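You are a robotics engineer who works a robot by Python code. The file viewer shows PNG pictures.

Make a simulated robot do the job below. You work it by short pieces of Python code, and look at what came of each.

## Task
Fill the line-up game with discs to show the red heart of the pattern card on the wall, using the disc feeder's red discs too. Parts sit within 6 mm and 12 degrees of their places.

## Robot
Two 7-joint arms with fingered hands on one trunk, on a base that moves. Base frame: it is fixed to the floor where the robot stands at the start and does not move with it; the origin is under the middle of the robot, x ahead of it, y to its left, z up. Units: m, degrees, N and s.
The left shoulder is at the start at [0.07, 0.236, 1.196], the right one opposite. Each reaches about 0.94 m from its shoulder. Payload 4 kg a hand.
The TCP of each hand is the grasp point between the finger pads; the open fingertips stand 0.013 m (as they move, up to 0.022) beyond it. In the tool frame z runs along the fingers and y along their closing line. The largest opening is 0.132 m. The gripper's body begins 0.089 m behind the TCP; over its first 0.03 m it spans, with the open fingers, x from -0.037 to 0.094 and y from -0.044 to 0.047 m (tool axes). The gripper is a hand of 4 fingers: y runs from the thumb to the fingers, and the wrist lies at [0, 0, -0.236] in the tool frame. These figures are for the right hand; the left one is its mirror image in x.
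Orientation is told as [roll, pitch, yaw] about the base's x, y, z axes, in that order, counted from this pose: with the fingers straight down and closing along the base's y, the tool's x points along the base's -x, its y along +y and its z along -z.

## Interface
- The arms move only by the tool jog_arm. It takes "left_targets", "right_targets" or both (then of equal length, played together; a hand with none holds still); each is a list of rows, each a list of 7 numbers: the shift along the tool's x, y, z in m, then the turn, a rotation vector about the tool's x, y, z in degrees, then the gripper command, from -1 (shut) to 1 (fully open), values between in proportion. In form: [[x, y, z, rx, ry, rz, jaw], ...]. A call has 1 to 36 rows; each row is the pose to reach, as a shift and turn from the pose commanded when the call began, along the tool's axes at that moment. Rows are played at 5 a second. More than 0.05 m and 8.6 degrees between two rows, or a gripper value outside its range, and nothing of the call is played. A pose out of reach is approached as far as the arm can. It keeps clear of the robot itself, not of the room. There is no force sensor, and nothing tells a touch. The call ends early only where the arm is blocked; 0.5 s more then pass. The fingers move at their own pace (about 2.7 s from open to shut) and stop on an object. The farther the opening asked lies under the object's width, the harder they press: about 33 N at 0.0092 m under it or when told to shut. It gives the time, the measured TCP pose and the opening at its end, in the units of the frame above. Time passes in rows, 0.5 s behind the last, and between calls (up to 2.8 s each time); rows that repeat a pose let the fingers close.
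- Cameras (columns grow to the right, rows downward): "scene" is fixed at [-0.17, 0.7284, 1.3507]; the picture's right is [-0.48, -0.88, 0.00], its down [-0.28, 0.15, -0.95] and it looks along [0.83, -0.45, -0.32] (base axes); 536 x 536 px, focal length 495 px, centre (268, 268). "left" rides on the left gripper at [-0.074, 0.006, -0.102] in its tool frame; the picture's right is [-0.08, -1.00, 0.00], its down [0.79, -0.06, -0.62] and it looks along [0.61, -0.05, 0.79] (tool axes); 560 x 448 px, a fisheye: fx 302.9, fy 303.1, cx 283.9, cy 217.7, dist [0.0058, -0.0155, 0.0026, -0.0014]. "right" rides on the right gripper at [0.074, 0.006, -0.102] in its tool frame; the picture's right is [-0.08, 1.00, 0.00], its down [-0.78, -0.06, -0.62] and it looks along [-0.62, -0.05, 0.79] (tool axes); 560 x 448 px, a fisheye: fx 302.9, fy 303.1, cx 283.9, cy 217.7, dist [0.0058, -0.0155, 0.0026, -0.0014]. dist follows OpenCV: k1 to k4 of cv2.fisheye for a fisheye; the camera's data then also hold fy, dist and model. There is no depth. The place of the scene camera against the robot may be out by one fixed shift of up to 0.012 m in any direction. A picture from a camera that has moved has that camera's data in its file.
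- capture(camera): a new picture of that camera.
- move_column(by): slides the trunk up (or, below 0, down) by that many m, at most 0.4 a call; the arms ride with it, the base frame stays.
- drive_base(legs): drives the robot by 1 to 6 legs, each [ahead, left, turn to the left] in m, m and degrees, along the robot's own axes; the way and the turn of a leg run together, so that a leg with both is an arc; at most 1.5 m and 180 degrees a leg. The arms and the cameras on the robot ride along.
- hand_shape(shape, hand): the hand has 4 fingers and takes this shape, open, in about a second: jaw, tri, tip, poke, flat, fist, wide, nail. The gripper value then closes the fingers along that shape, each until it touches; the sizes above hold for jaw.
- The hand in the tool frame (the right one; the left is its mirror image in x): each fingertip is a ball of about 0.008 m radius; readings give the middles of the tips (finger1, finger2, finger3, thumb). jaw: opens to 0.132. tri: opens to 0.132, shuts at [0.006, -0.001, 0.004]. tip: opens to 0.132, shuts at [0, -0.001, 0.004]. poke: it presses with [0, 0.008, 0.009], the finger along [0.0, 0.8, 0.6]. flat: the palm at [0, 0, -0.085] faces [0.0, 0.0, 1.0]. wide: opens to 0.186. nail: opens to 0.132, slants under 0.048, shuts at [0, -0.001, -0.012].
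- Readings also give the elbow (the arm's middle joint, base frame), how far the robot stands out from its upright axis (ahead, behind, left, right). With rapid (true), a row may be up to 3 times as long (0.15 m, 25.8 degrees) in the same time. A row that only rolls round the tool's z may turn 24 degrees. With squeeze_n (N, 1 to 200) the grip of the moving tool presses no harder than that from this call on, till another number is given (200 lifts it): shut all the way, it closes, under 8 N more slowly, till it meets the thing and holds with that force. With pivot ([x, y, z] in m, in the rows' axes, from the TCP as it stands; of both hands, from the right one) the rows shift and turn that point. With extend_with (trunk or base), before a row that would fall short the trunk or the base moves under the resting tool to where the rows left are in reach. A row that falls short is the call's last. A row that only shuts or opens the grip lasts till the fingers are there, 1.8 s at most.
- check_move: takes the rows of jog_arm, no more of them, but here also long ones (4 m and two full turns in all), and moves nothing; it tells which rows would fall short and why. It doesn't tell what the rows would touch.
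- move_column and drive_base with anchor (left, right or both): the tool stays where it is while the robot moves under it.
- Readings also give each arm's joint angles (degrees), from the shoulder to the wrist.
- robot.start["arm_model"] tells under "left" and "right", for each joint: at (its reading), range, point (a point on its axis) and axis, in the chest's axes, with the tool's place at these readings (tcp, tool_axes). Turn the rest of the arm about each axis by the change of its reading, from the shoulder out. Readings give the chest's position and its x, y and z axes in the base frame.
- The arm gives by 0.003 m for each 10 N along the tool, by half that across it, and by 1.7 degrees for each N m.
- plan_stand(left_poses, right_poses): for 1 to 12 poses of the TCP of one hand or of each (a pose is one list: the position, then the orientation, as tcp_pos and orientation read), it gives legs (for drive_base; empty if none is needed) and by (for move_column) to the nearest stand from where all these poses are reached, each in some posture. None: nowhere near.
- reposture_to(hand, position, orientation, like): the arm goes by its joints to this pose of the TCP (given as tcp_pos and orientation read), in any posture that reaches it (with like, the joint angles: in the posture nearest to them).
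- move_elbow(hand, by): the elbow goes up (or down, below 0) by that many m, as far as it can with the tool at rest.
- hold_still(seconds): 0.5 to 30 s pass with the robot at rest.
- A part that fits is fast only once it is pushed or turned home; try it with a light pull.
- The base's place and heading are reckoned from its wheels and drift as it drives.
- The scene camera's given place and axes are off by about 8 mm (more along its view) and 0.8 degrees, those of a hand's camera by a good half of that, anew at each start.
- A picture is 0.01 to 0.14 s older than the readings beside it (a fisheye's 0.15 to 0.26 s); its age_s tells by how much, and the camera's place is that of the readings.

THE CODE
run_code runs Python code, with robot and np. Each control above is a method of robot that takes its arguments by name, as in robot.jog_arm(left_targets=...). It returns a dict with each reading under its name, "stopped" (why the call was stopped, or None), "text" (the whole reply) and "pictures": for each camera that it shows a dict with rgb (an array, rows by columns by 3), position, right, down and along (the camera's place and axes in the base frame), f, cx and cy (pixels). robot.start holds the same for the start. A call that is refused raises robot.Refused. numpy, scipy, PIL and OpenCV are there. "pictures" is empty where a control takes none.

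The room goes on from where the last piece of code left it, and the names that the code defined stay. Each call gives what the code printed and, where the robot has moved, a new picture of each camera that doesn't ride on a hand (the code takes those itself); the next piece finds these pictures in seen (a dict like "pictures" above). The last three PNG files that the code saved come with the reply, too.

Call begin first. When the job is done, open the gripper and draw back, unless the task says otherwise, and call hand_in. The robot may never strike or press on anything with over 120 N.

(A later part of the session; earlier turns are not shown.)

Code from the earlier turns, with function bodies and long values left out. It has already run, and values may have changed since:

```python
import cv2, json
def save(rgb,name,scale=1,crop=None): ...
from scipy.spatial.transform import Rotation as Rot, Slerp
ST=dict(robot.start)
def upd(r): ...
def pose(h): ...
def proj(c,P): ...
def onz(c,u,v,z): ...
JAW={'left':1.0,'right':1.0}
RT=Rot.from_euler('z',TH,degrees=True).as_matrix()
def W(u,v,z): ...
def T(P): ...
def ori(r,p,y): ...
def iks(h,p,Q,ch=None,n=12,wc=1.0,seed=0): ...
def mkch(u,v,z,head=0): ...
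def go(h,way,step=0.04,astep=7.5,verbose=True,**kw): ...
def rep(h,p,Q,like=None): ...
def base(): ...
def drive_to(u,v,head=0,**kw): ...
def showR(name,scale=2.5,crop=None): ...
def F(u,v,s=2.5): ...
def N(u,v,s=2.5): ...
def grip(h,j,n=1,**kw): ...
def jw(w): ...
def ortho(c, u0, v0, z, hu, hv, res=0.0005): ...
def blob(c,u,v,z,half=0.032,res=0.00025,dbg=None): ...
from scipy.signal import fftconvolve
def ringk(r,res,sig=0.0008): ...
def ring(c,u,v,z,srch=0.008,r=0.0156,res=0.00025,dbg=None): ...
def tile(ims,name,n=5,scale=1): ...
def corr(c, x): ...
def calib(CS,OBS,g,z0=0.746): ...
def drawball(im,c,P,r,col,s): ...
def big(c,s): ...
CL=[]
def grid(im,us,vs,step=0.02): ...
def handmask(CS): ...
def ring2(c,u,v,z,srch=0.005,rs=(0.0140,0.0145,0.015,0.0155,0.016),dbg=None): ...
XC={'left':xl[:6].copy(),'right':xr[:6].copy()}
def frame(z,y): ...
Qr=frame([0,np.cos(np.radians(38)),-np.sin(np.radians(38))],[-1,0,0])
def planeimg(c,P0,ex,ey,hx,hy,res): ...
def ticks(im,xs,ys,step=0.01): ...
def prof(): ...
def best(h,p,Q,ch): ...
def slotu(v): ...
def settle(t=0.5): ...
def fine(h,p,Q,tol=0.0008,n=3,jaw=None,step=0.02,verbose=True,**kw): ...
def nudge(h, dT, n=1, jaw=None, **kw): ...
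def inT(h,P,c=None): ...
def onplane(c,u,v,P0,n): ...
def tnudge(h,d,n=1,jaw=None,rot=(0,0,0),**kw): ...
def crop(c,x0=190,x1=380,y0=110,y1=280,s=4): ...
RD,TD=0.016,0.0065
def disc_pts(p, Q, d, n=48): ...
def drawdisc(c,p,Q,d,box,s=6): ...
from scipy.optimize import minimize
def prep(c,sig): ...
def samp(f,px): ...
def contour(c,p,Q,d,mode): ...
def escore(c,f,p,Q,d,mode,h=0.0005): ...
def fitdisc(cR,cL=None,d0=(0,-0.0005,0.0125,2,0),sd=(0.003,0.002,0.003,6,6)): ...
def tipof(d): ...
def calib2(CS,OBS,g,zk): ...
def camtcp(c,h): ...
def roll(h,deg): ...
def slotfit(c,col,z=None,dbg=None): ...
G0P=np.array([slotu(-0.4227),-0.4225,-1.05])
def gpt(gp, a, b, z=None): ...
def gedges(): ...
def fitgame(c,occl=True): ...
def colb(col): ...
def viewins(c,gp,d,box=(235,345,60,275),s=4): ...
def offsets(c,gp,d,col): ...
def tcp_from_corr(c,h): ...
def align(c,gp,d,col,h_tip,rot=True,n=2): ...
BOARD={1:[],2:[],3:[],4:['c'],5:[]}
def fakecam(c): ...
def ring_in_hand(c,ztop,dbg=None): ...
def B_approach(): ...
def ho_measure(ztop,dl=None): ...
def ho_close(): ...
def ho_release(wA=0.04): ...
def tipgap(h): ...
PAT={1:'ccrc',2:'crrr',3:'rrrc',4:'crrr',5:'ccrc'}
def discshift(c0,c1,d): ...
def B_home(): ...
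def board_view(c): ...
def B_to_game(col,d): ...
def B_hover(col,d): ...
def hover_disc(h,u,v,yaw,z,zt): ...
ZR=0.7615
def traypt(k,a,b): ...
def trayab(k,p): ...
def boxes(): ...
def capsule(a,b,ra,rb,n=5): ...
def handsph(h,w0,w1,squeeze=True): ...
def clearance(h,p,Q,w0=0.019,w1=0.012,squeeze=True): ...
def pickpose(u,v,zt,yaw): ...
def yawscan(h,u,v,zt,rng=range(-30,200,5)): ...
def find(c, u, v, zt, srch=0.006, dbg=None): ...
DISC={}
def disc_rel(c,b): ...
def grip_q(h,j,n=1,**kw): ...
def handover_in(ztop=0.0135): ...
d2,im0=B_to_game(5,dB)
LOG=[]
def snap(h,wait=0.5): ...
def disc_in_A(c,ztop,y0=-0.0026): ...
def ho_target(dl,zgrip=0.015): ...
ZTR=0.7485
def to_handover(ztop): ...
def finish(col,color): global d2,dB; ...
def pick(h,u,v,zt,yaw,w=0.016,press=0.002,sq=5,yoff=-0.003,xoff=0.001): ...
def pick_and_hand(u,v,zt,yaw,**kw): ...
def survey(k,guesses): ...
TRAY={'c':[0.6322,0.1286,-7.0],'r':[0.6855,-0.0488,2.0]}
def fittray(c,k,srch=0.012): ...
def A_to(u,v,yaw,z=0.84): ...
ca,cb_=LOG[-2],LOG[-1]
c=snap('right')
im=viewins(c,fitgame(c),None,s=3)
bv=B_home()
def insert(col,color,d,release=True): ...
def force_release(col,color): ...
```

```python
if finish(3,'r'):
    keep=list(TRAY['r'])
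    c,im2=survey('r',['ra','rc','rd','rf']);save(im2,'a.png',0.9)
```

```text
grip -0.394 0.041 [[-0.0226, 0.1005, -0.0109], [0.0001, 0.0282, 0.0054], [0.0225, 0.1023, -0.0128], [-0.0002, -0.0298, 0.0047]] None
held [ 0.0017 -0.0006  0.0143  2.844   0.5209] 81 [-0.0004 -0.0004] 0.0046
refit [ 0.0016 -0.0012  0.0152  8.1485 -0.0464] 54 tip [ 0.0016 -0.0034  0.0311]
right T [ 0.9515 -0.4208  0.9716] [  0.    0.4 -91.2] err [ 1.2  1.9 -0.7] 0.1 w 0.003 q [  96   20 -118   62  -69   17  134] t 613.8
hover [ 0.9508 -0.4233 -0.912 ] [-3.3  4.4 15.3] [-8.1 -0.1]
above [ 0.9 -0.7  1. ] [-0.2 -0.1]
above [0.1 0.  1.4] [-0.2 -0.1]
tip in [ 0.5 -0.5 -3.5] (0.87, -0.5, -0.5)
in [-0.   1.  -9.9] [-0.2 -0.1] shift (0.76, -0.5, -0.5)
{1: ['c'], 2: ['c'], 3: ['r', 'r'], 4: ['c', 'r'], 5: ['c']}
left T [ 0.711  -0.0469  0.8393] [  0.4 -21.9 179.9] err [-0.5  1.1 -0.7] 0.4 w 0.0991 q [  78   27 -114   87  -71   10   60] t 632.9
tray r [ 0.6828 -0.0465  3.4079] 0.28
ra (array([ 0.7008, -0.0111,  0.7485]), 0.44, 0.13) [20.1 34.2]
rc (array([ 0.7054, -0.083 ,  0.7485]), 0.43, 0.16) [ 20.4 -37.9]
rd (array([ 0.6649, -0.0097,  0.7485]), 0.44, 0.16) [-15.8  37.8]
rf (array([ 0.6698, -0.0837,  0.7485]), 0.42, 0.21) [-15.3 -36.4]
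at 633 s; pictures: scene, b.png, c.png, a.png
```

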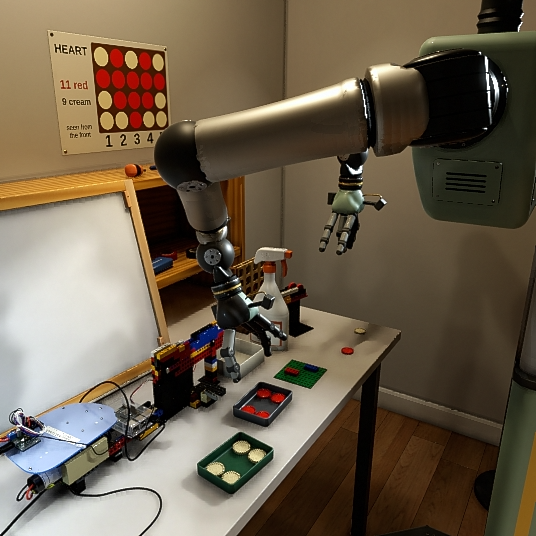

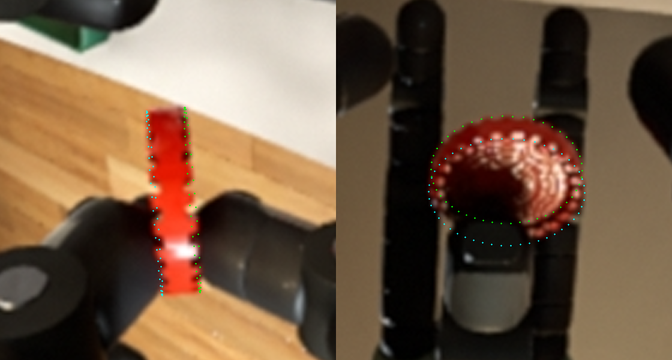

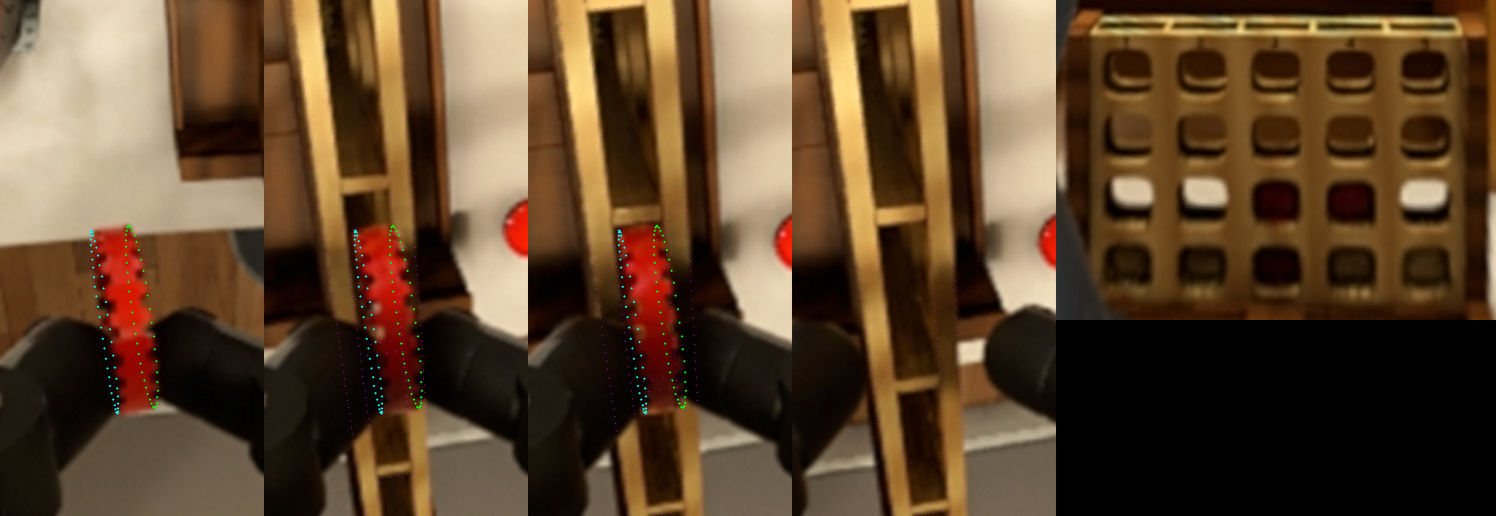

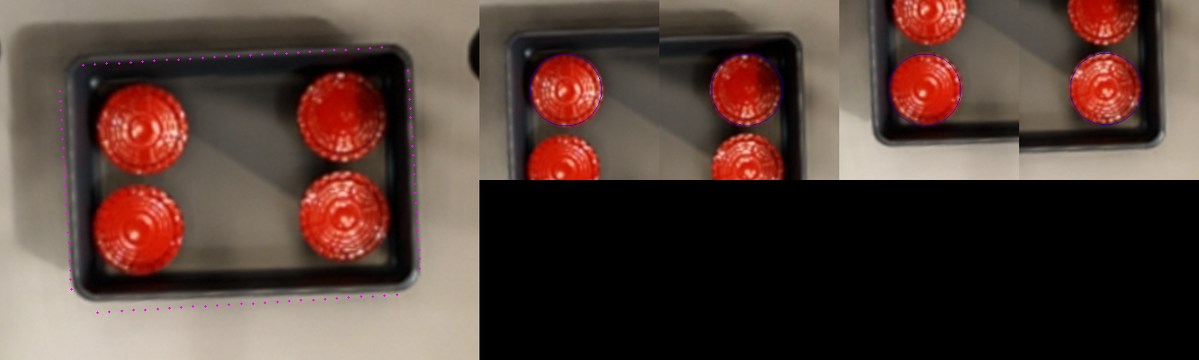

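```python
TRAY['r']=[0.6858,-0.0475,2.0]
go('left',[(W(0.68,-0.04,0.88),ori(0,0,180)),(W(0.65,-0.04,0.92),ori(0,0,90))])
r=upd(robot.hand_shape(shape='poke',hand='left'));JAW['left']=1.0;settle();print(ST['left_fingertips'],ST['left_width'])
go('right',[(W(0.64,-0.42,1.0),ori(0,0,90)),(W(0.63,-0.30,0.96),Qr),(W(0.645,-0.14,0.935),Qr)])
c=snap('right');p,Q=pose('left')
im,xs,ys=planeimg(c,p-0.04*Q[:,2],Q[:,1],Q[:,2],0.09,0.07,0.0002)
im=ticks((255*(im/255.)**0.7).astype(np.uint8),xs,ys);save(im,'a.png')
```

```text
left T [ 0.6531 -0.0399  0.9186] [ 0.2 -0.2 90.1] err [ 3.1  0.1 -1.4] 0.3 w 0.0991 q [  92   38 -120  129  -66  -16   -2] t 637.0
[[-0.0232, 0.0109, -0.0329], [0.0003, 0.0107, -0.033], [0.0226, 0.011, -0.0328], [-0.0002, 0.0008, 0.0041]] 0.0003
right T [ 0.6439 -0.1385  0.9334] [  0.  -51.7  89.9] err [-1.1  1.5 -1.6] 0.3 w 0.0189 q [  72   38 -117  120  -11   -9  -32] t 644.7
at 645 s; pictures: scene, a.png
```

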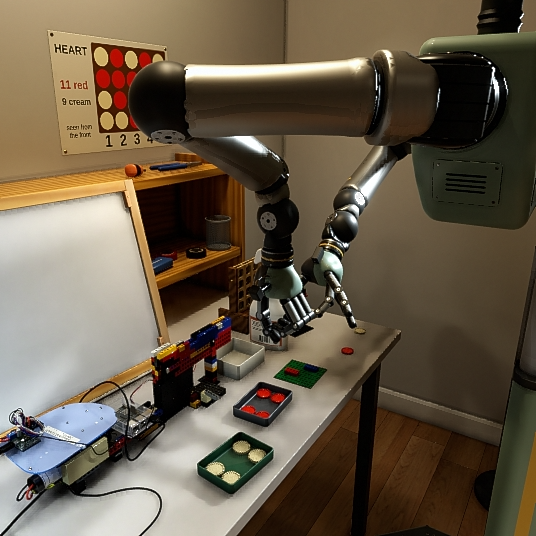

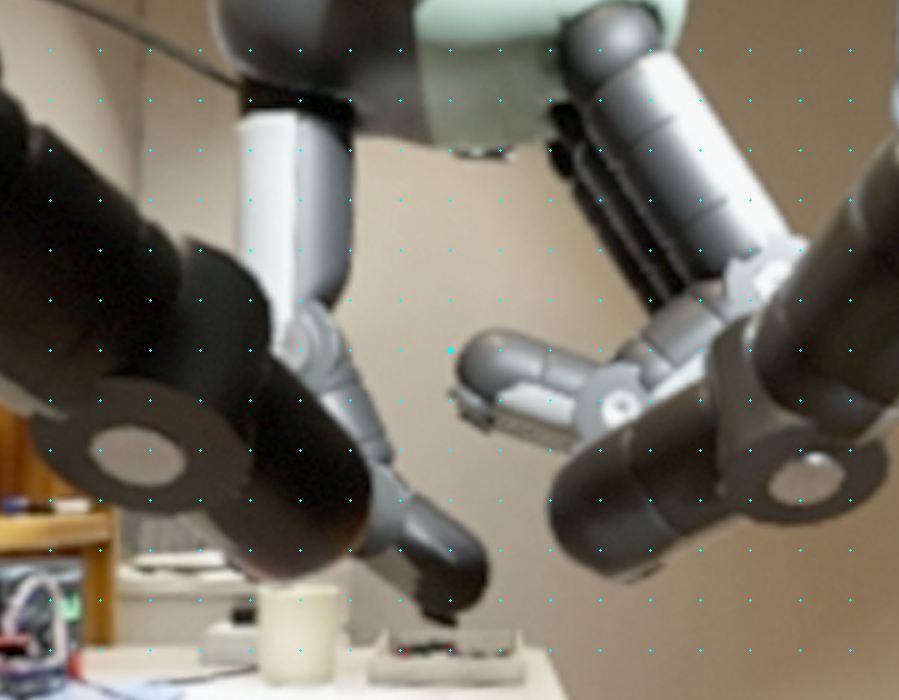

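```python
tnudge('right',[0,0,-0.03],n=2,jaw=1.0)
upd(robot.hand_shape(shape='jaw',hand='left'));JAW['left']=1.0
ims=[]
for w in(0.132,0.09):
    grip('left',jw(w),n=2);c=snap('right');p,Q=pose('left')
    im,xs,ys=planeimg(c,p-0.04*Q[:,2],Q[:,1],Q[:,2],0.1,0.065,0.00025)
    ims.append(ticks((255*(im/255.)**0.7).astype(np.uint8),xs,ys))
tile(ims,'a.png',2)
```

```text
grip 1.0 0.132 [[-0.0228, 0.0737, 0.005], [-0.0006, 0.0739, 0.0055], [0.0228, 0.074, 0.0056], [0.0002, -0.0757, 0.0043]] None
grip 0.364 0.0891 [[-0.0229, 0.0531, 0.0054], [-0.0003, 0.053, 0.0042], [0.0229, 0.0521, 0.0048], [-0.0001, -0.0547, 0.004]] None
at 651 s; pictures: scene, a.png
```

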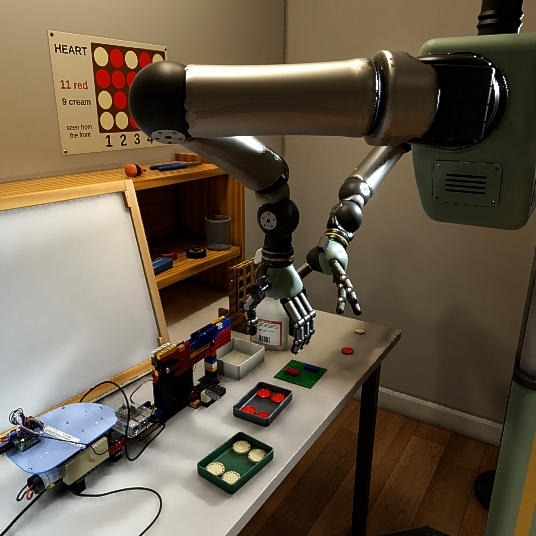

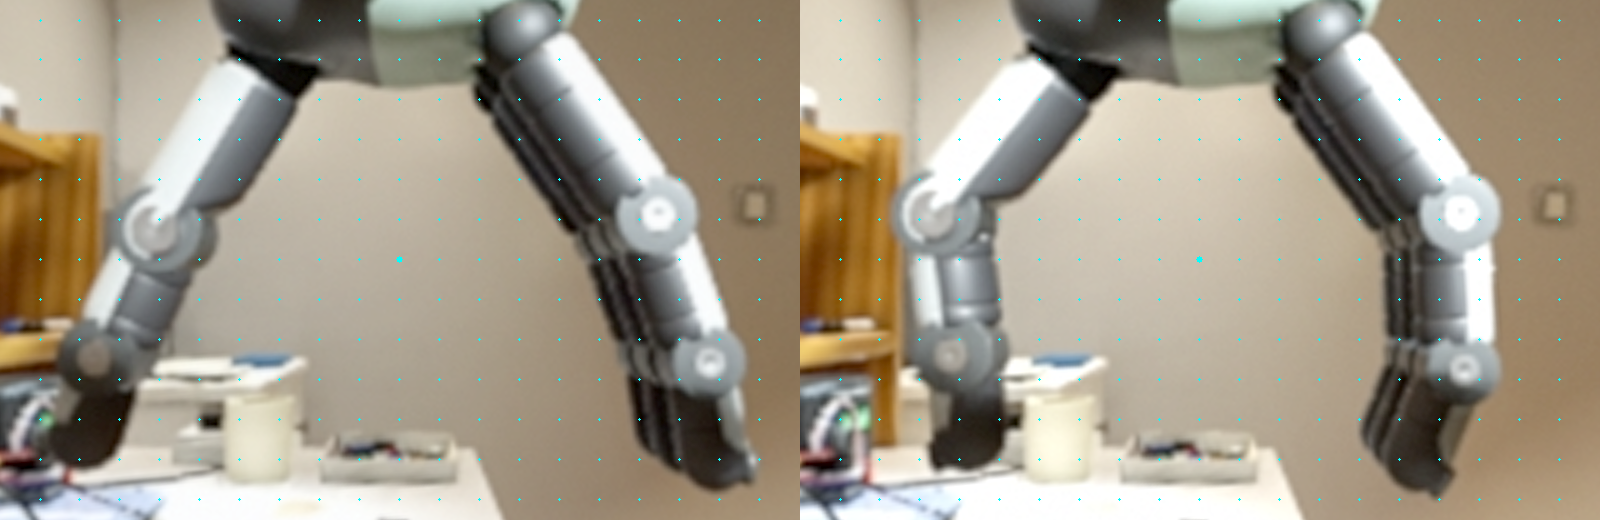

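```python
go('right',[(W(0.63,-0.30,0.96),Qr),(W(0.64,-0.42,1.0),ori(0,0,90),jw(0.018)),(W(0.68,-0.45,1.0),ori(0,0,0))],verbose=False)
grip('left',1.0)
THB=np.array([0,-0.0757,0.0043])
def Qdrag(yaw): return ori(0,0,yaw)@Rot.from_euler('x',-12,degrees=True).as_matrix()
def thumbpos(h='left'):
    p,Q=pose(h);return T(p+Q@THB)
Qd=Qdrag(180);u,v=DISC['rf'][:2]+[0.002,0.003]
go('left',[(W(0.66,-0.10,0.90),ori(0,0,150)),(W(u,v,0.81)-Qd@THB,Qd)])
fine('left',W(u,v,0.764)-Qd@THB,Qd);z=0.764;print(thumbpos())
for i in range(5):
    nudge('left',[0,0,-0.0015]);z-=0.0015;print(round(z,4),thumbpos(),ST['left_fingertips'][3])
c=snap('left');save(c['rgb'],'a.png',2)
```

```text
grip 1.0 0.1319 [[-0.0231, 0.0737, 0.0052], [0.0, 0.0741, 0.0049], [0.0225, 0.0743, 0.0048], [-0.0006, -0.0757, 0.0037]] None
left T [ 0.6727 -0.1552  0.831 ] [ 11.7   0.2 180. ] err [ 0.9 -1.4  1.1] 0.4 w 0.1314 q [  71   30 -110  110  -54  -23   74] t 661.1
left fine [ 0.6723 -0.1542  0.7826] err [ 0.5 -0.3 -1.3] 0.5 n 3 w 0.1314
[ 0.6723 -0.0812  0.762 ]
0.7625 [ 0.6725 -0.0818  0.7611] [-0.0012, -0.075, 0.0025]
0.761 [ 0.6717 -0.0819  0.7592] [-0.0012, -0.075, 0.0025]
0.7595 [ 0.673  -0.0801  0.7578] [-0.0012, -0.075, 0.0025]
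0.758 [ 0.6728 -0.0812  0.758 ] [0.0007, -0.0762, 0.0031]
0.7565 [ 0.6723 -0.082   0.7566] [0.0, -0.0775, 0.003]
at 668 s; pictures: scene, a.png
```

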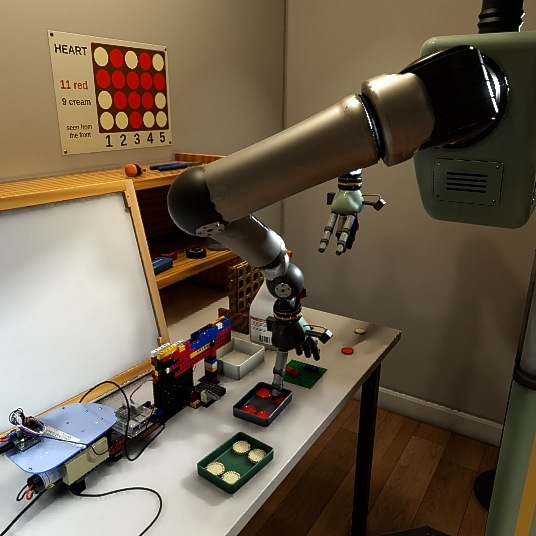

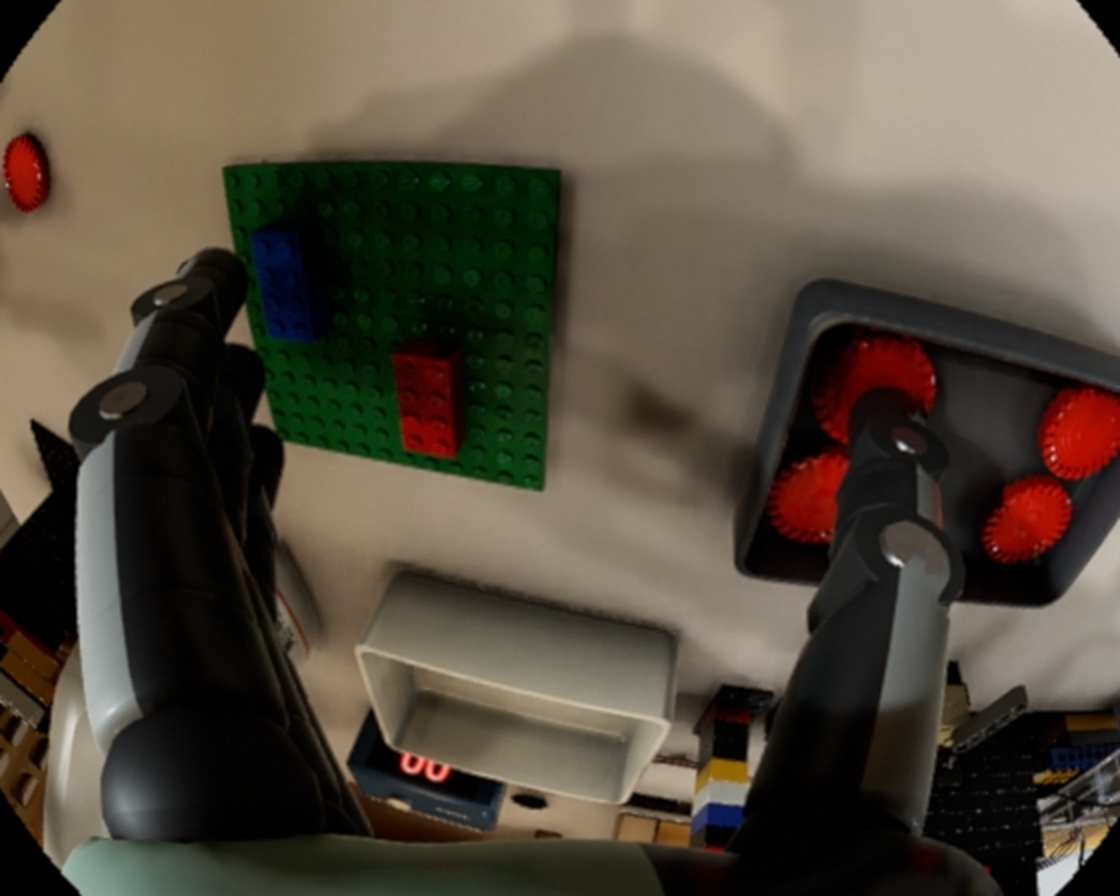

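```python
nudge('left',[0.003,0.033,0],n=8);c=snap('left');print(thumbpos(),ST['left_fingertips'][3])
nudge('left',[0,0,0.04],n=4)
c2=snap('left')
tile([crop(x,330,560,90,320,3) for x in(c,c2)],'a.png',2)
```

```text
[ 0.6744 -0.0465  0.757 ] [0.0, -0.0771, 0.0033]
at 673 s; pictures: scene, a.png
```

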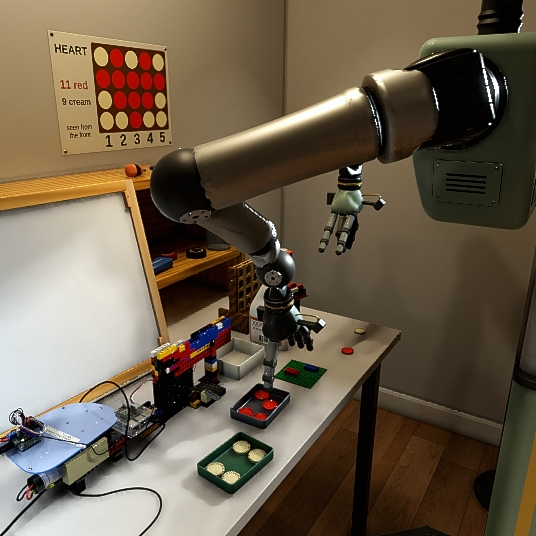

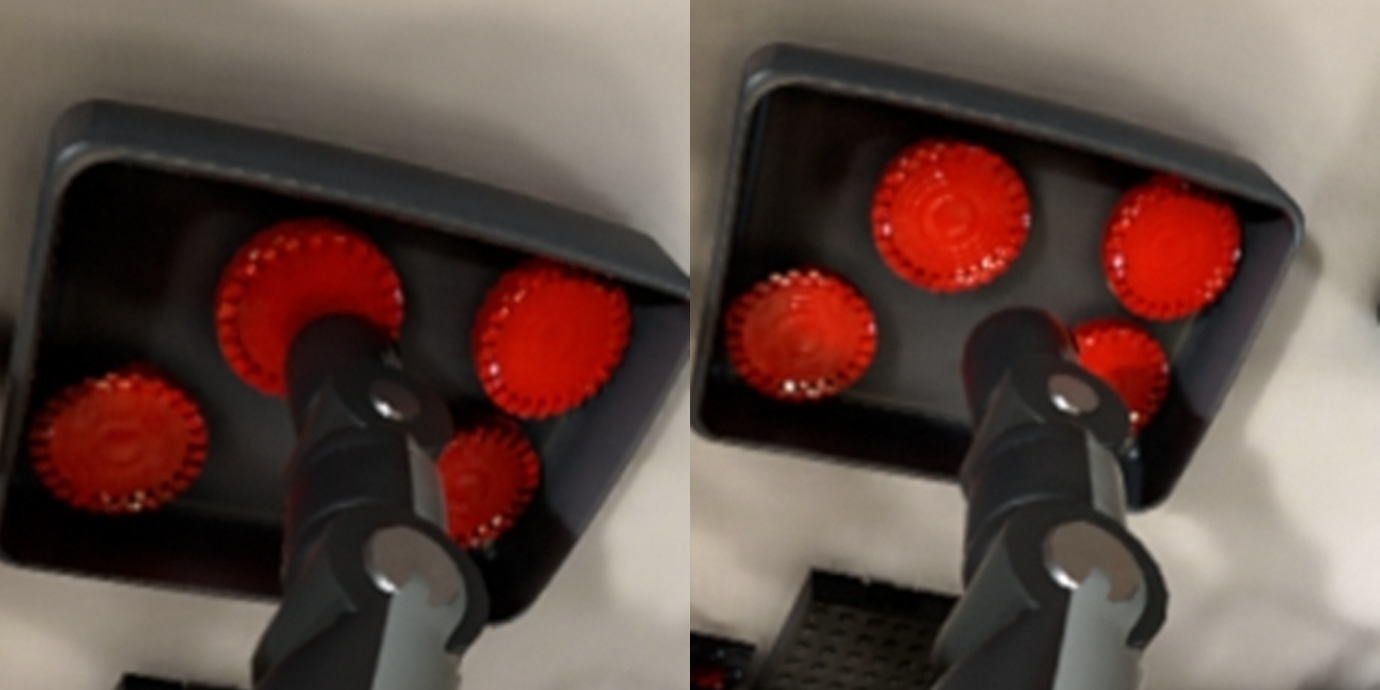

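```python
def fittray(c,k,srch=0.014):
    f=prep(c,0.6);A=[];B=[];NA=[];NB=[]
    for s_ in(-1,1):
        b=np.linspace(-0.048,0.048,26);A+=[s_*0.0382]*26;B+=list(b);NA+=[s_]*26;NB+=[0]*26
        a=np.linspace(-0.031,0.031,22);A+=list(a);B+=[s_*0.0552]*22;NA+=[0]*22;NB+=[s_]*22
    A,B,NA,NB=map(np.array,(A,B,NA,NB))
    def pts(x,o):
        a=A+NA*o;b=B+NB*o
        h=np.radians(x[2]);return np.stack([x[0]+a*np.cos(h)-b*np.sin(h),x[1]+a*np.sin(h)+b*np.cos(h),0*a+ZR],1)@RT.T
    x0=np.array(TRAY[k]);sc=np.array([1e-3,1e-3,1.])
    def cost(e):
        x=x0+e*sc;I=[samp(f,proj(c,pts(x,o)))[:,1] for o in(-0.001,0.0012,0.0022,0.0042)]
        return -(np.sqrt(np.clip(I[1]-I[0],0,0.12))+np.sqrt(np.clip(I[3]-I[2],0,0.12))+np.sqrt(np.clip(I[3]-I[0],0,0.25))-3*np.clip(I[0]-0.3,0,1)).mean()
    n=srch*1000
    e=min((np.array([a,b,t],float) for a in np.arange(-n,n+1,2) for b in np.arange(-n,n+1,2) for t in(-6,-3,0,3,6)),key=cost)
    for _ in range(2): e=minimize(cost,e,method='Nelder-Mead',options=dict(initial_simplex=e+np.vstack([np.zeros(3),np.eye(3)*1.]),xatol=0.05,fatol=1e-4)).x
    x=x0+e*sc;TRAY[k]=list(x);print('tray',k,x,round(-cost(e),2))
    im,us,vs=ortho(c,x[0],x[1],ZR,0.06,0.08,0.0003)
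    for p in T(pts(x,0.0031)): cv2.circle(im,(int(round((vs[0]-p[1])/0.0003)),int(round((us[0]-p[0])/0.0003))),1,(255,0,255),-1)
    return im
def discs_in(c,k):
    u,v,_=TRAY[k];res=0.0005;im,us,vs=ortho(c,u,v,ZTR,0.05,0.068,res);f=cv2.GaussianBlur(im.astype(np.float32),(0,0),1.5)
    m=((f[...,0]-f[...,2]>45)&(f[...,0]>f[...,1]+35)) if k=='r' else ((f[...,0]-f[...,2]>22)&(f[...,0]>100))
    U,V=np.meshgrid(us,vs,indexing='ij');ab=trayab(k,[U,V]);m&=(np.abs(ab[0])<0.039)&(np.abs(ab[1])<0.056)
    yy,xx=np.mgrid[-32:33,-32:33];ker=(np.hypot(xx,yy)<=32)*1.;sc=fftconvolve(m*1.,ker/ker.sum(),'same');out=[]
    while sc.max()>0.55:
        i,j=np.unravel_index(np.argmax(sc),sc.shape);out.append(find(c,us[i],vs[j],ZTR,srch=0.004)[0]);sc[np.hypot(U-us[i],V-vs[j])<0.027]=0
    return sorted(out,key=lambda p:trayab(k,p)[1])
def survey(k):
    u,v,_=TRAY[k];p,Q=pose('left')
    Qs=ori(0,0,180)@Rot.from_euler('y',-22,degrees=True).as_matrix()
    if Q[2,2]>-0.8:
        go('left',[(W(0.655,-0.06,0.88),ori(0,0,90),jw(0.044)),(W(u+0.02,v,0.86),ori(0,0,135),jw(0.11))],verbose=False)
    go('left',[(W(u+0.025,v,0.84),Qs,max(JAW['left'],jw(0.11)))],verbose=False)
    c=snap('left');im=fittray(c,k);ds=discs_in(c,k);DS[k]=ds;u,v,_=TRAY[k]
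    for i,p in enumerate(ds):
        print(i,p,np.round(trayab(k,p)*1000,1));q=proj(c,W(*p))[0];pp=T(onz(c,*q,ZR))
        cv2.putText(im,str(i),(int((v+0.08-pp[1])/0.0003)-5,int((u+0.06-pp[0])/0.0003)+5),0,0.7,(0,0,255),2)
    return im
DS={}
TRAY['r']=[0.686,-0.041,2.0]
save(survey('r'),'a.png')
```

```text
tray r [ 0.685  -0.0395  2.1624] 0.94
0 [ 0.7056 -0.0757  0.7485] [ 19.2 -37. ]
1 [ 0.6709 -0.0526  0.7485] [-14.6 -12.6]
2 [ 0.7013 -0.0035  0.7485] [17.6 35.3]
3 [ 0.6649 -0.0022  0.7485] [-18.7  38. ]
at 674 s; pictures: scene, a.png
```

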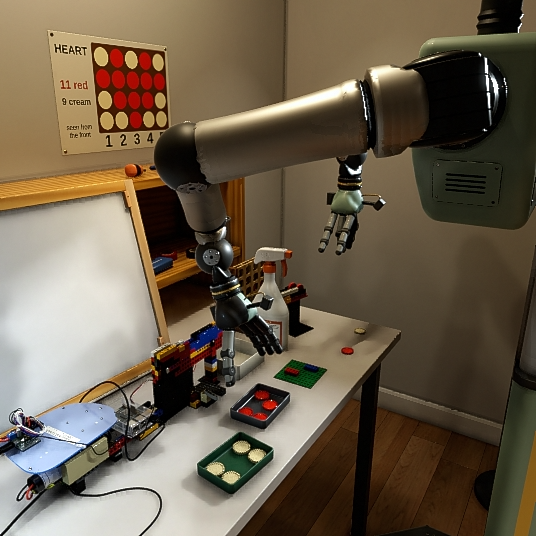

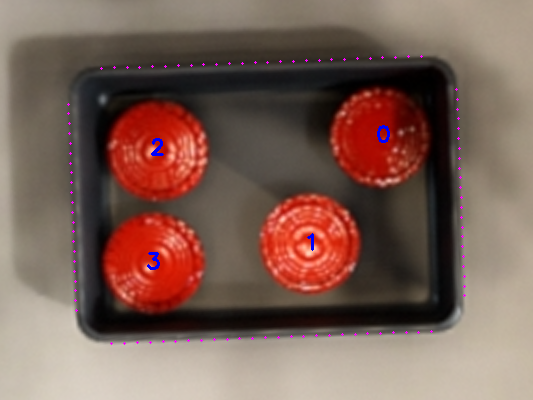

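```python
def drag(p,dst,zt=ZTR,yaw=180,press=0.0015,off=0.003):
    if ST['left_shape']!='jaw': upd(robot.hand_shape(shape='jaw',hand='left'));JAW['left']=1.0
    Qd=Qdrag(yaw);d=np.array(dst[:2])-p[:2];s0=p[:2]+d/np.linalg.norm(d)*off;zc=zt+0.0092
    go('left',[(W(*s0,0.80)-Qd@THB,Qd,1.0)],verbose=False)
    fine('left',W(*s0,zc+0.004)-Qd@THB,Qd,n=2,verbose=False);t=thumbpos()
    nudge('left',[s0[0]-t[0],s0[1]-t[1],zc-press-t[2]],n=3);t0=thumbpos()
    nudge('left',[*d,0],n=int(np.linalg.norm(d)/0.004)+1);t1=thumbpos()
    nudge('left',[0,0,0.045],n=4);print('drag',t0,t1,ST['left_fingertips'][3])
p=DS['r'][2];drag(p,traypt('r',0.0165,-0.002))
save(survey('r'),'a.png')
```

```text
drag [ 0.7019 -0.0057  0.7575] [ 0.7027 -0.0414  0.758 ] [0.0, -0.0759, 0.0035]
tray r [ 0.6847 -0.0542  2.179 ] 0.23
0 [ 0.6715 -0.088   0.7485] [-14.4 -33.3]
1 [ 0.7011 -0.0423  0.7485] [16.8 11.2]
2 [ 0.6653 -0.0384  0.7485] [-18.8  16.5]
at 684 s; pictures: scene, a.png
```

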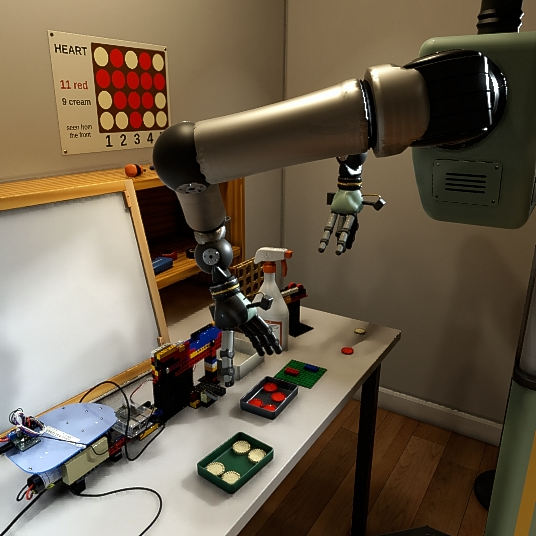

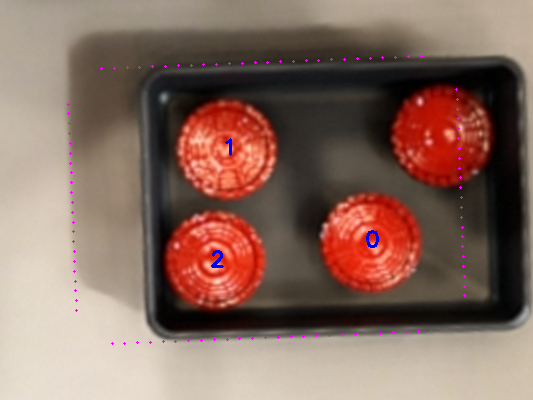

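```python
TRAY['r']=[0.685,-0.0745,2.2]
c=LOG[-1];fittray(c,'r');DS['r']=discs_in(c,'r');print([(p,np.round(trayab('r',p)*1000,1)) for p in DS['r']])
p=DS['r'][0];drag(p,p[:2]+[-0.001,0.027],press=0.0004)
c=snap('left');TRAY['r'][1]+=0.012
save(survey('r'),'a.png')
```

```text
tray r [ 0.6848 -0.0752  1.8004] 1.04
[(array([ 0.7058, -0.1119,  0.7485]), array([ 19.8, -37.4])), (array([ 0.6715, -0.088 ,  0.7485]), array([-13.7, -12.4])), (array([ 0.7013, -0.0423,  0.7485]), array([17.5, 32.3])), (array([ 0.6655, -0.0384,  0.7485]), array([-18.2,  37.3]))]
drag [ 0.7042 -0.1096  0.7574] [ 0.7039 -0.0831  0.7585] [-0.0002, -0.0759, 0.004]
tray r [ 0.6849 -0.0682  2.3256] 0.96
0 [ 0.7033 -0.0834  0.7485] [ 17.8 -15.9]
1 [ 0.6708 -0.0812  0.7485] [-14.6 -12.4]
2 [ 0.7016 -0.0351  0.7485] [18.1 32.4]
3 [ 0.6652 -0.0306  0.7485] [-18.1  38.4]
at 695 s; pictures: scene, a.png
```

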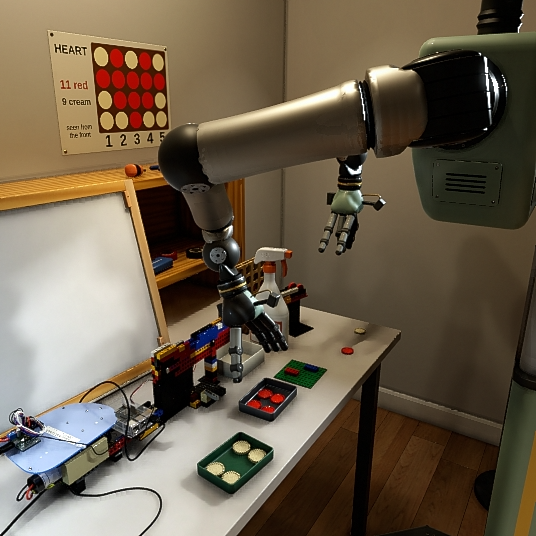

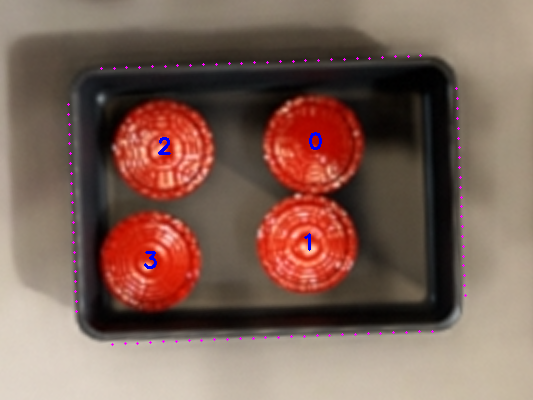

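```python
save(grid(*ortho(CL[1] if False else LOG[-2],0.68,-0.19,0.752,0.06,0.08,0.0004),0.02),'a.png')
cc=corr(CL[1],XC['left']);save(grid(*ortho(cc,0.68,-0.2,0.753,0.06,0.07,0.0004),0.02),'b.png')
_boxes=boxes
def boxes():
    return [b for b in _boxes() if b[0]!='plate']+[('plate',0.682,-0.207,0,0.05,0.05,0.7455),('redbrick',0.701,-0.183,0,0.019,0.011,0.755),('bluebrick',0.668,-0.225,0,0.019,0.011,0.755)]
def bestyaws(p,zt=ZTR,h='left',rng=range(-10,230,3),n=6,w=0.016):
    o=[(y,*clearance(h,*pickpose(p[0],p[1],zt,y),w0=w)) for y in rng];return sorted(o,key=lambda t:-t[1])[:n]
for p in DS['r']: print(np.round(trayab('r',p)*1000),bestyaws(p))
```

```text
[ 18. -16.] [(-10, 0.0021, 'trayr', 'idle'), (-7, 0.0018, 'trayr', 'idle'), (-4, 0.0013, 'trayr', 'idle'), (146, 0.0002, 'trayr', 'thumb'), (179, -0.0, 'redbrick', 'idle'), (-1, -0.0001, 'trayr', 'idle')]
[-15. -12.] [(164, 0.0055, 'trayr', 'finger'), (161, 0.0054, 'trayr', 'finger'), (17, 0.0052, 'trayr', 'idle'), (20, 0.0052, 'trayr', 'idle'), (14, 0.005, 'trayr', 'idle'), (23, 0.005, 'trayr', 'idle')]
[18. 32.] [(137, -0.0026, 'trayr', 'idle'), (50, -0.003, 'trayr', 'finger'), (53, -0.0032, 'trayr', 'thumb'), (56, -0.0038, 'trayr', 'thumb'), (47, -0.0039, 'trayr', 'finger'), (59, -0.0043, 'trayr', 'thumb')]
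[-18.  38.] [(227, -0.0053, 'trayr', 'thumb'), (137, -0.0055, 'trayr', 'finger'), (134, -0.0057, 'trayr', 'finger'), (140, -0.0058, 'trayr', 'thumb'), (53, -0.0059, 'trayr', 'finger'), (131, -0.006, 'trayr', 'finger')]
at 695 s; pictures: a.png, b.png
```

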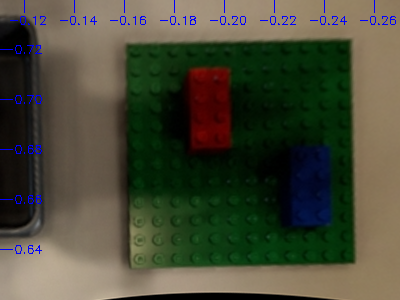

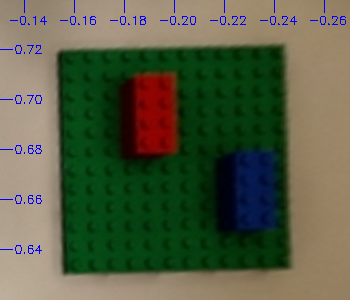

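```python
def boxes():
    return [b for b in _boxes() if b[0]!='plate']+[('plate',0.679,-0.205,0,0.047,0.047,0.7455),('redbrick',0.696,-0.194,0,0.017,0.009,0.755),('bluebrick',0.665,-0.233,0,0.017,0.009,0.755)]
def push_tray(k,side,dist,yaw=180,a=0.0):
    # side -1: push on the -b end towards +b
    if ST['left_shape']!='jaw': upd(robot.hand_shape(shape='jaw',hand='left'));JAW['left']=1.0
    Qd=Qdrag(yaw);s0=traypt(k,a,side*(0.0585+0.009+0.006));s1=traypt(k,a,side*(0.0585+0.009-dist))
    go('left',[(W(*s0,0.80)-Qd@THB,Qd,1.0)],verbose=False)
    fine('left',W(*s0,0.756)-Qd@THB,Qd,n=2,verbose=False)
    go('left',[(W(*s1,0.756)-Qd@THB,Qd)],step=0.005,verbose=False)
    d=(s0-s1)/np.linalg.norm(s0-s1)*0.004;nudge('left',[*d,0]);nudge('left',[0,0,0.05],n=4)
    e=traypt(k,0,-side*dist);TRAY[k][0],TRAY[k][1]=e
push_tray('r',-1,0.024)
save(survey('r'),'a.png')
for p in DS['r'][:2]: print(np.round(trayab('r',p)*1000),bestyaws(p,rng=range(100,230,3)))
```

```text
tray r [ 0.684  -0.043   2.5624] 0.96
0 [ 0.7023 -0.0581  0.7485] [ 17.6 -16. ]
1 [ 0.6698 -0.0563  0.7485] [-14.8 -12.7]
2 [ 0.7001 -0.0097  0.7485] [17.5 32.5]
3 [ 0.6639 -0.0054  0.7485] [-18.5  38.4]
[ 18. -16.] [(160, 0.0039, 'trayr', 'finger'), (163, 0.0035, 'trayr', 'finger'), (202, 0.0034, 'trayr', 'finger'), (157, 0.0033, 'trayr', 'thumb'), (166, 0.003, 'trayr', 'finger'), (199, 0.003, 'trayr', 'finger')]
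[-15. -13.] [(205, 0.0059, 'trayr', 'finger'), (208, 0.0058, 'trayr', 'thumb'), (163, 0.0055, 'trayr', 'finger'), (202, 0.0054, 'trayr', 'finger'), (166, 0.0051, 'trayr', 'finger'), (199, 0.0051, 'trayr', 'finger')]
at 705 s; pictures: scene, a.png
```

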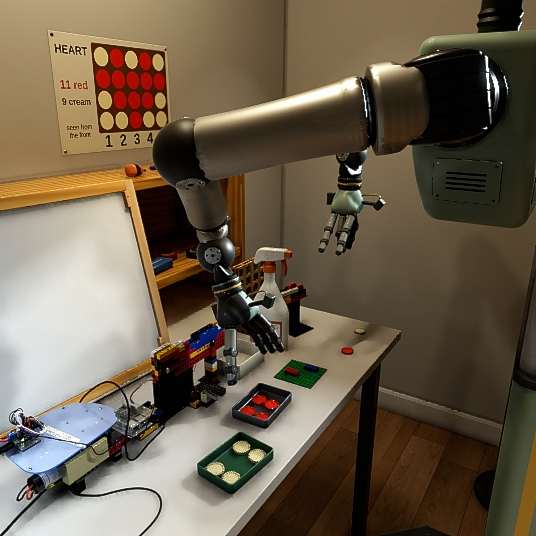

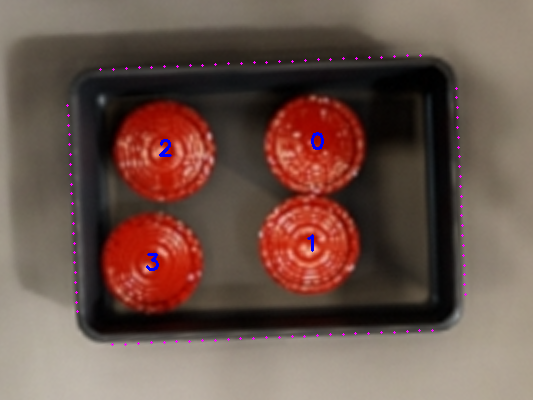

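```python
def tipshape(h='left'):
    if ST[h+'_shape']!='tip':
        upd(robot.hand_shape(shape='tip',hand=h));JAW[h]=1.0;grip_q(h,jw(0.044),n=2)
tipshape()
pick_and_hand(*DS['r'][1][:2],ZTR,165)
```

```text
clearance (0.0052, 'trayr', 'finger')
far [ 0.6707 -0.0546  0.7485] [0.43, 0.28, array([-1.5,  0.5])]
near [ 0.6703 -0.0556  0.7485] [0.39, 0.31, array([-2.7,  0. ])] in tool [ 0.0014 -0.0027  0.0357]
above [ 0.0028 -0.003   0.0211] 19.7 z 0.7663 w 0.0148
down z 0.7638 0.7621 w 0.0181
closed 0.0108 0.0307 lifted 0.0102 0.0307
picked True
left T [ 0.6583 -0.1084  0.8919] [-0.1 45.  90. ] err [-1.7 -0.2  0.1] 0.1 w 0.0101 q [  72   61 -119  118  -19    4  -47] t 726.7
right T [ 0.6613 -0.1511  0.9103] [-44.9  -0.3 179.8] err [ 1.3  0.8 -1.5] 0.4 w 0.0191 q [  72   36 -117  115  -17  -10 -120] t 733.0
in A [-0.0012 -0.0046  0.0168] pred in B [ 0.0025 -0.0001  0.0461] fit [ 0.0024 -0.0012  0.0465  3.1268 -0.7281] 53
in A [-0.0012 -0.0046  0.0168] pred in B [0.0024 0.0031 0.0235] fit [ 0.0011  0.0027  0.023   2.5408 -1.7627] 57
in A [-0.0012 -0.0046  0.0168] pred in B [0.0038 0.0028 0.0151] fit [ 0.0028  0.0022  0.015   2.9536 -0.9795] 55
grip -1 0.0039 [[0.023, 0.0889, -0.0019], [0.0003, 0.0087, 0.0049], [-0.0227, 0.0898, -0.0028], [-0.0008, -0.0108, 0.0026]] None
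B width 0.0035 A width 0.0101
0.0195
at 739 s; pictures: scene, a.png, b.png
```

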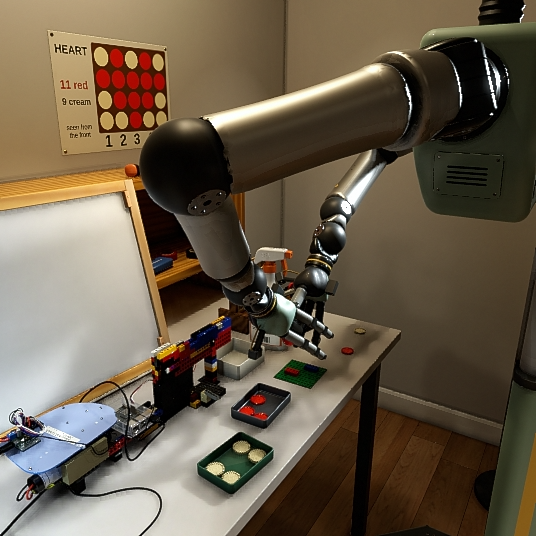

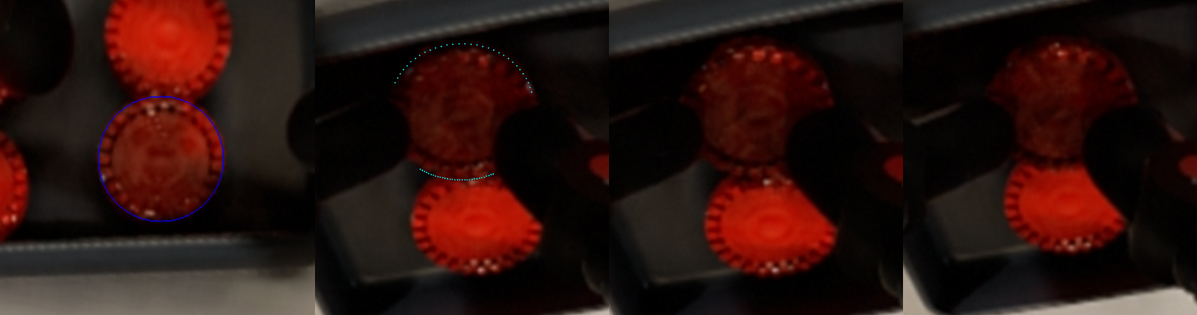

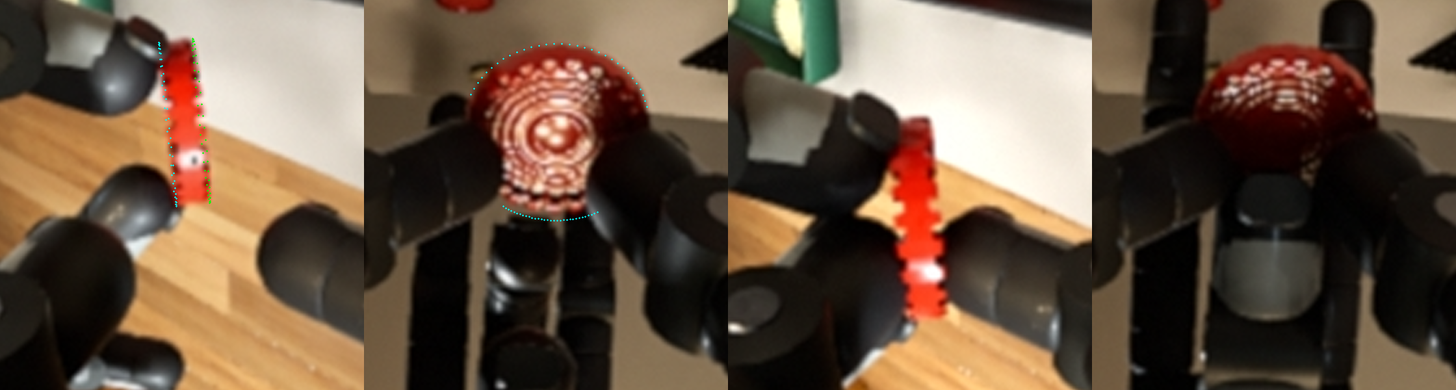

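```python
if finish(2,'r'):
    save(survey('r'),'a.png',0.8)
    for p in DS['r'][:1]: print(np.round(trayab('r',p)*1000),bestyaws(p,rng=range(100,230,3)))
```

```text
grip -0.394 0.0403 [[-0.0233, 0.102, -0.0114], [-0.0004, 0.0278, 0.0055], [0.0231, 0.1029, -0.0114], [-0.0001, -0.0289, 0.0024]] None
held [ 0.0001 -0.0005  0.0163  4.2163 -0.04  ] 78 [-0.0003 -0.0008] 0.0033
refit [ 0.     -0.0006  0.0167  6.7106  0.4254] 55 tip [ 0.     -0.0025  0.0325]
right T [ 0.9516 -0.3851  0.9737] [  0.1   0.  -90.7] err [ 0.7  0.7 -0.6] 0.0 w 0.0039 q [  94   16 -116   59  -69   16  135] t 754.3
hover [ 0.9502 -0.4222 -0.9595] [-3.5  1.3 15.1] [-6.6 -0.1]
above [-1.1 -1.7  2.7] [ 0.1 -0.1]
above [0.6 0.2 3. ] [ 0.  -0.1]
above [ 0.2 -0.2  2.2] [ 0.1 -0.1]
tip in [-0.1 -0.7 -5.4] (0.9, 0.0, 0.0)
in [ -0.3  -0.2 -10.4] [ 0.1 -0. ] shift (0.85, 0.0, 0.0)
{1: ['c'], 2: ['c', 'r'], 3: ['r', 'r'], 4: ['c', 'r'], 5: ['c']}
tray r [ 0.6857 -0.0417  2.304 ] 0.92
0 [ 0.7048 -0.0571  0.7485] [ 18.5 -16.2]
1 [ 0.7021 -0.0084  0.7485] [17.8 32.6]
2 [ 0.6657 -0.0041  0.7485] [-18.4  38.3]
[ 19. -16.] [(160, 0.0034, 'trayr', 'thumb'), (163, 0.0032, 'trayr', 'finger'), (199, 0.0029, 'trayr', 'finger'), (166, 0.0028, 'trayr', 'finger'), (157, 0.0025, 'trayr', 'thumb'), (169, 0.0025, 'trayr', 'finger')]
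at 775 s; pictures: scene, b.png, c.png, a.png
```

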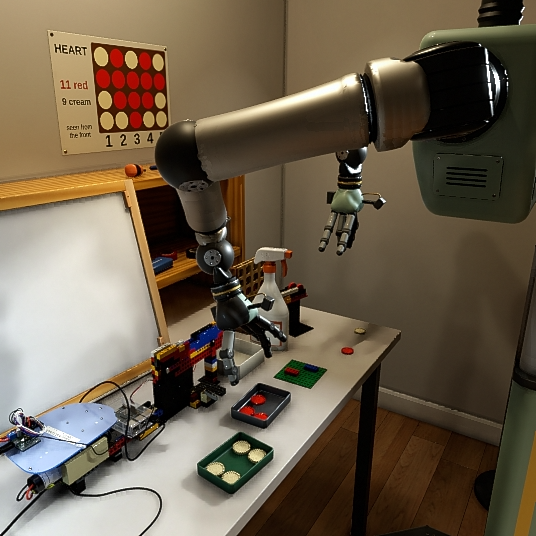

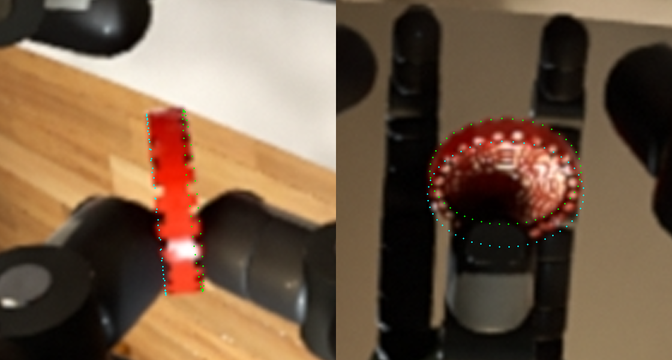

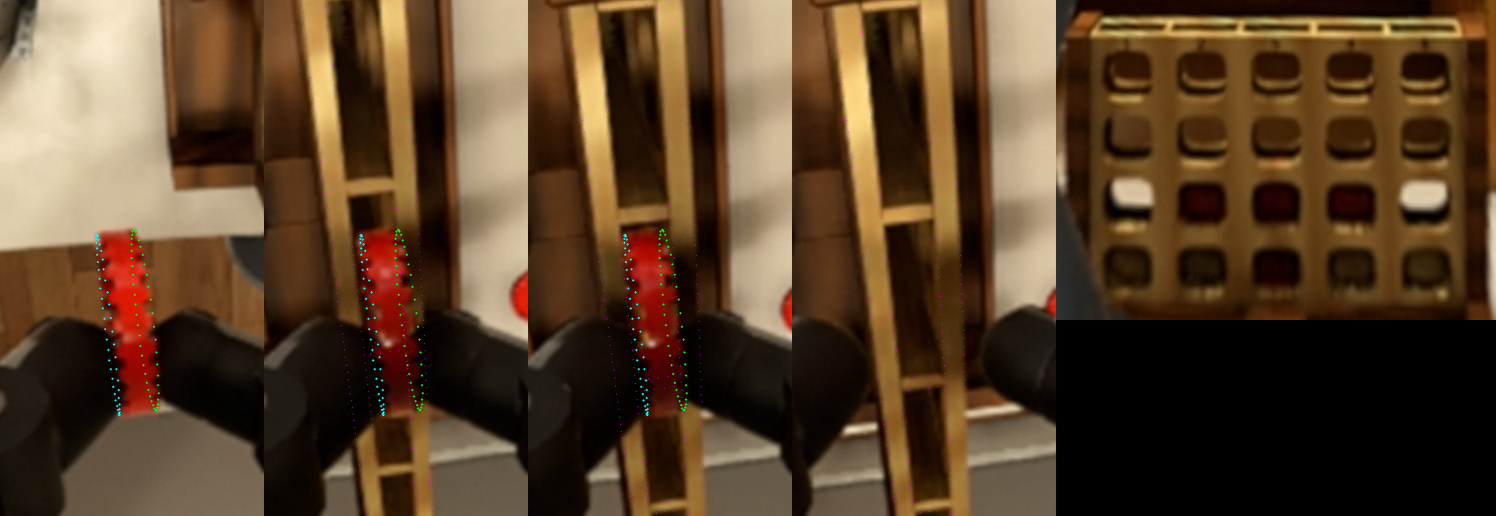

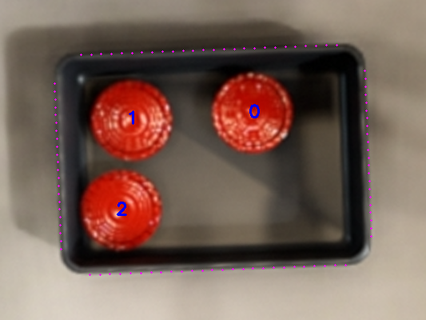

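```python
pick_and_hand(*DS['r'][0][:2],ZTR,163)
```

```text
clearance (0.0032, 'trayr', 'finger')
far [ 0.7029 -0.056   0.7485] [0.45, 0.27, array([-1.6,  0.6])]
near [ 0.7062 -0.0574  0.7485] [0.45, 0.31, array([ 0.1, -0.1])] in tool [ 0.0026 -0.0025  0.0381]
above [-0.0005 -0.0032  0.0205] 41.3 z 0.7657 w 0.0147
down z 0.7627 0.7624 w 0.0158
closed 0.0128 0.0308 lifted 0.0118 0.0309
picked True
left T [ 0.659  -0.1072  0.8911] [ 0.1 44.8 90.1] err [-1.   0.9 -0.7] 0.2 w 0.0118 q [  73   60 -121  118  -18    4  -46] t 793.5
right T [ 0.6613 -0.1528  0.9127] [-44.8   0.  180. ] err [ 1.3 -1.   0.9] 0.2 w 0.0168 q [  75   35 -120  116  -15  -10 -119] t 799.7
in A [ 0.0003 -0.0043  0.0168] pred in B [ 0.003  -0.0005  0.0477] fit [ 0.0029 -0.0013  0.048   1.6859 -0.4245] 55
in A [ 0.0003 -0.0043  0.0168] pred in B [0.001  0.0029 0.0206] fit [ 0.0004  0.003   0.0209  1.5262 -0.0544] 59
in A [ 0.0003 -0.0043  0.0168] pred in B [0.0018 0.001  0.0145] fit [0.0013 0.0007 0.0148 1.785  0.4108] 56
grip -1 0.0017 [[0.0231, 0.0881, -0.0017], [0.0003, 0.0096, 0.0047], [-0.0227, 0.0864, -0.0012], [-0.0002, -0.01, 0.0034]] None
B width 0.0017 A width 0.0118
0.019999999999999997
at 806 s; pictures: scene, a.png, b.png
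```

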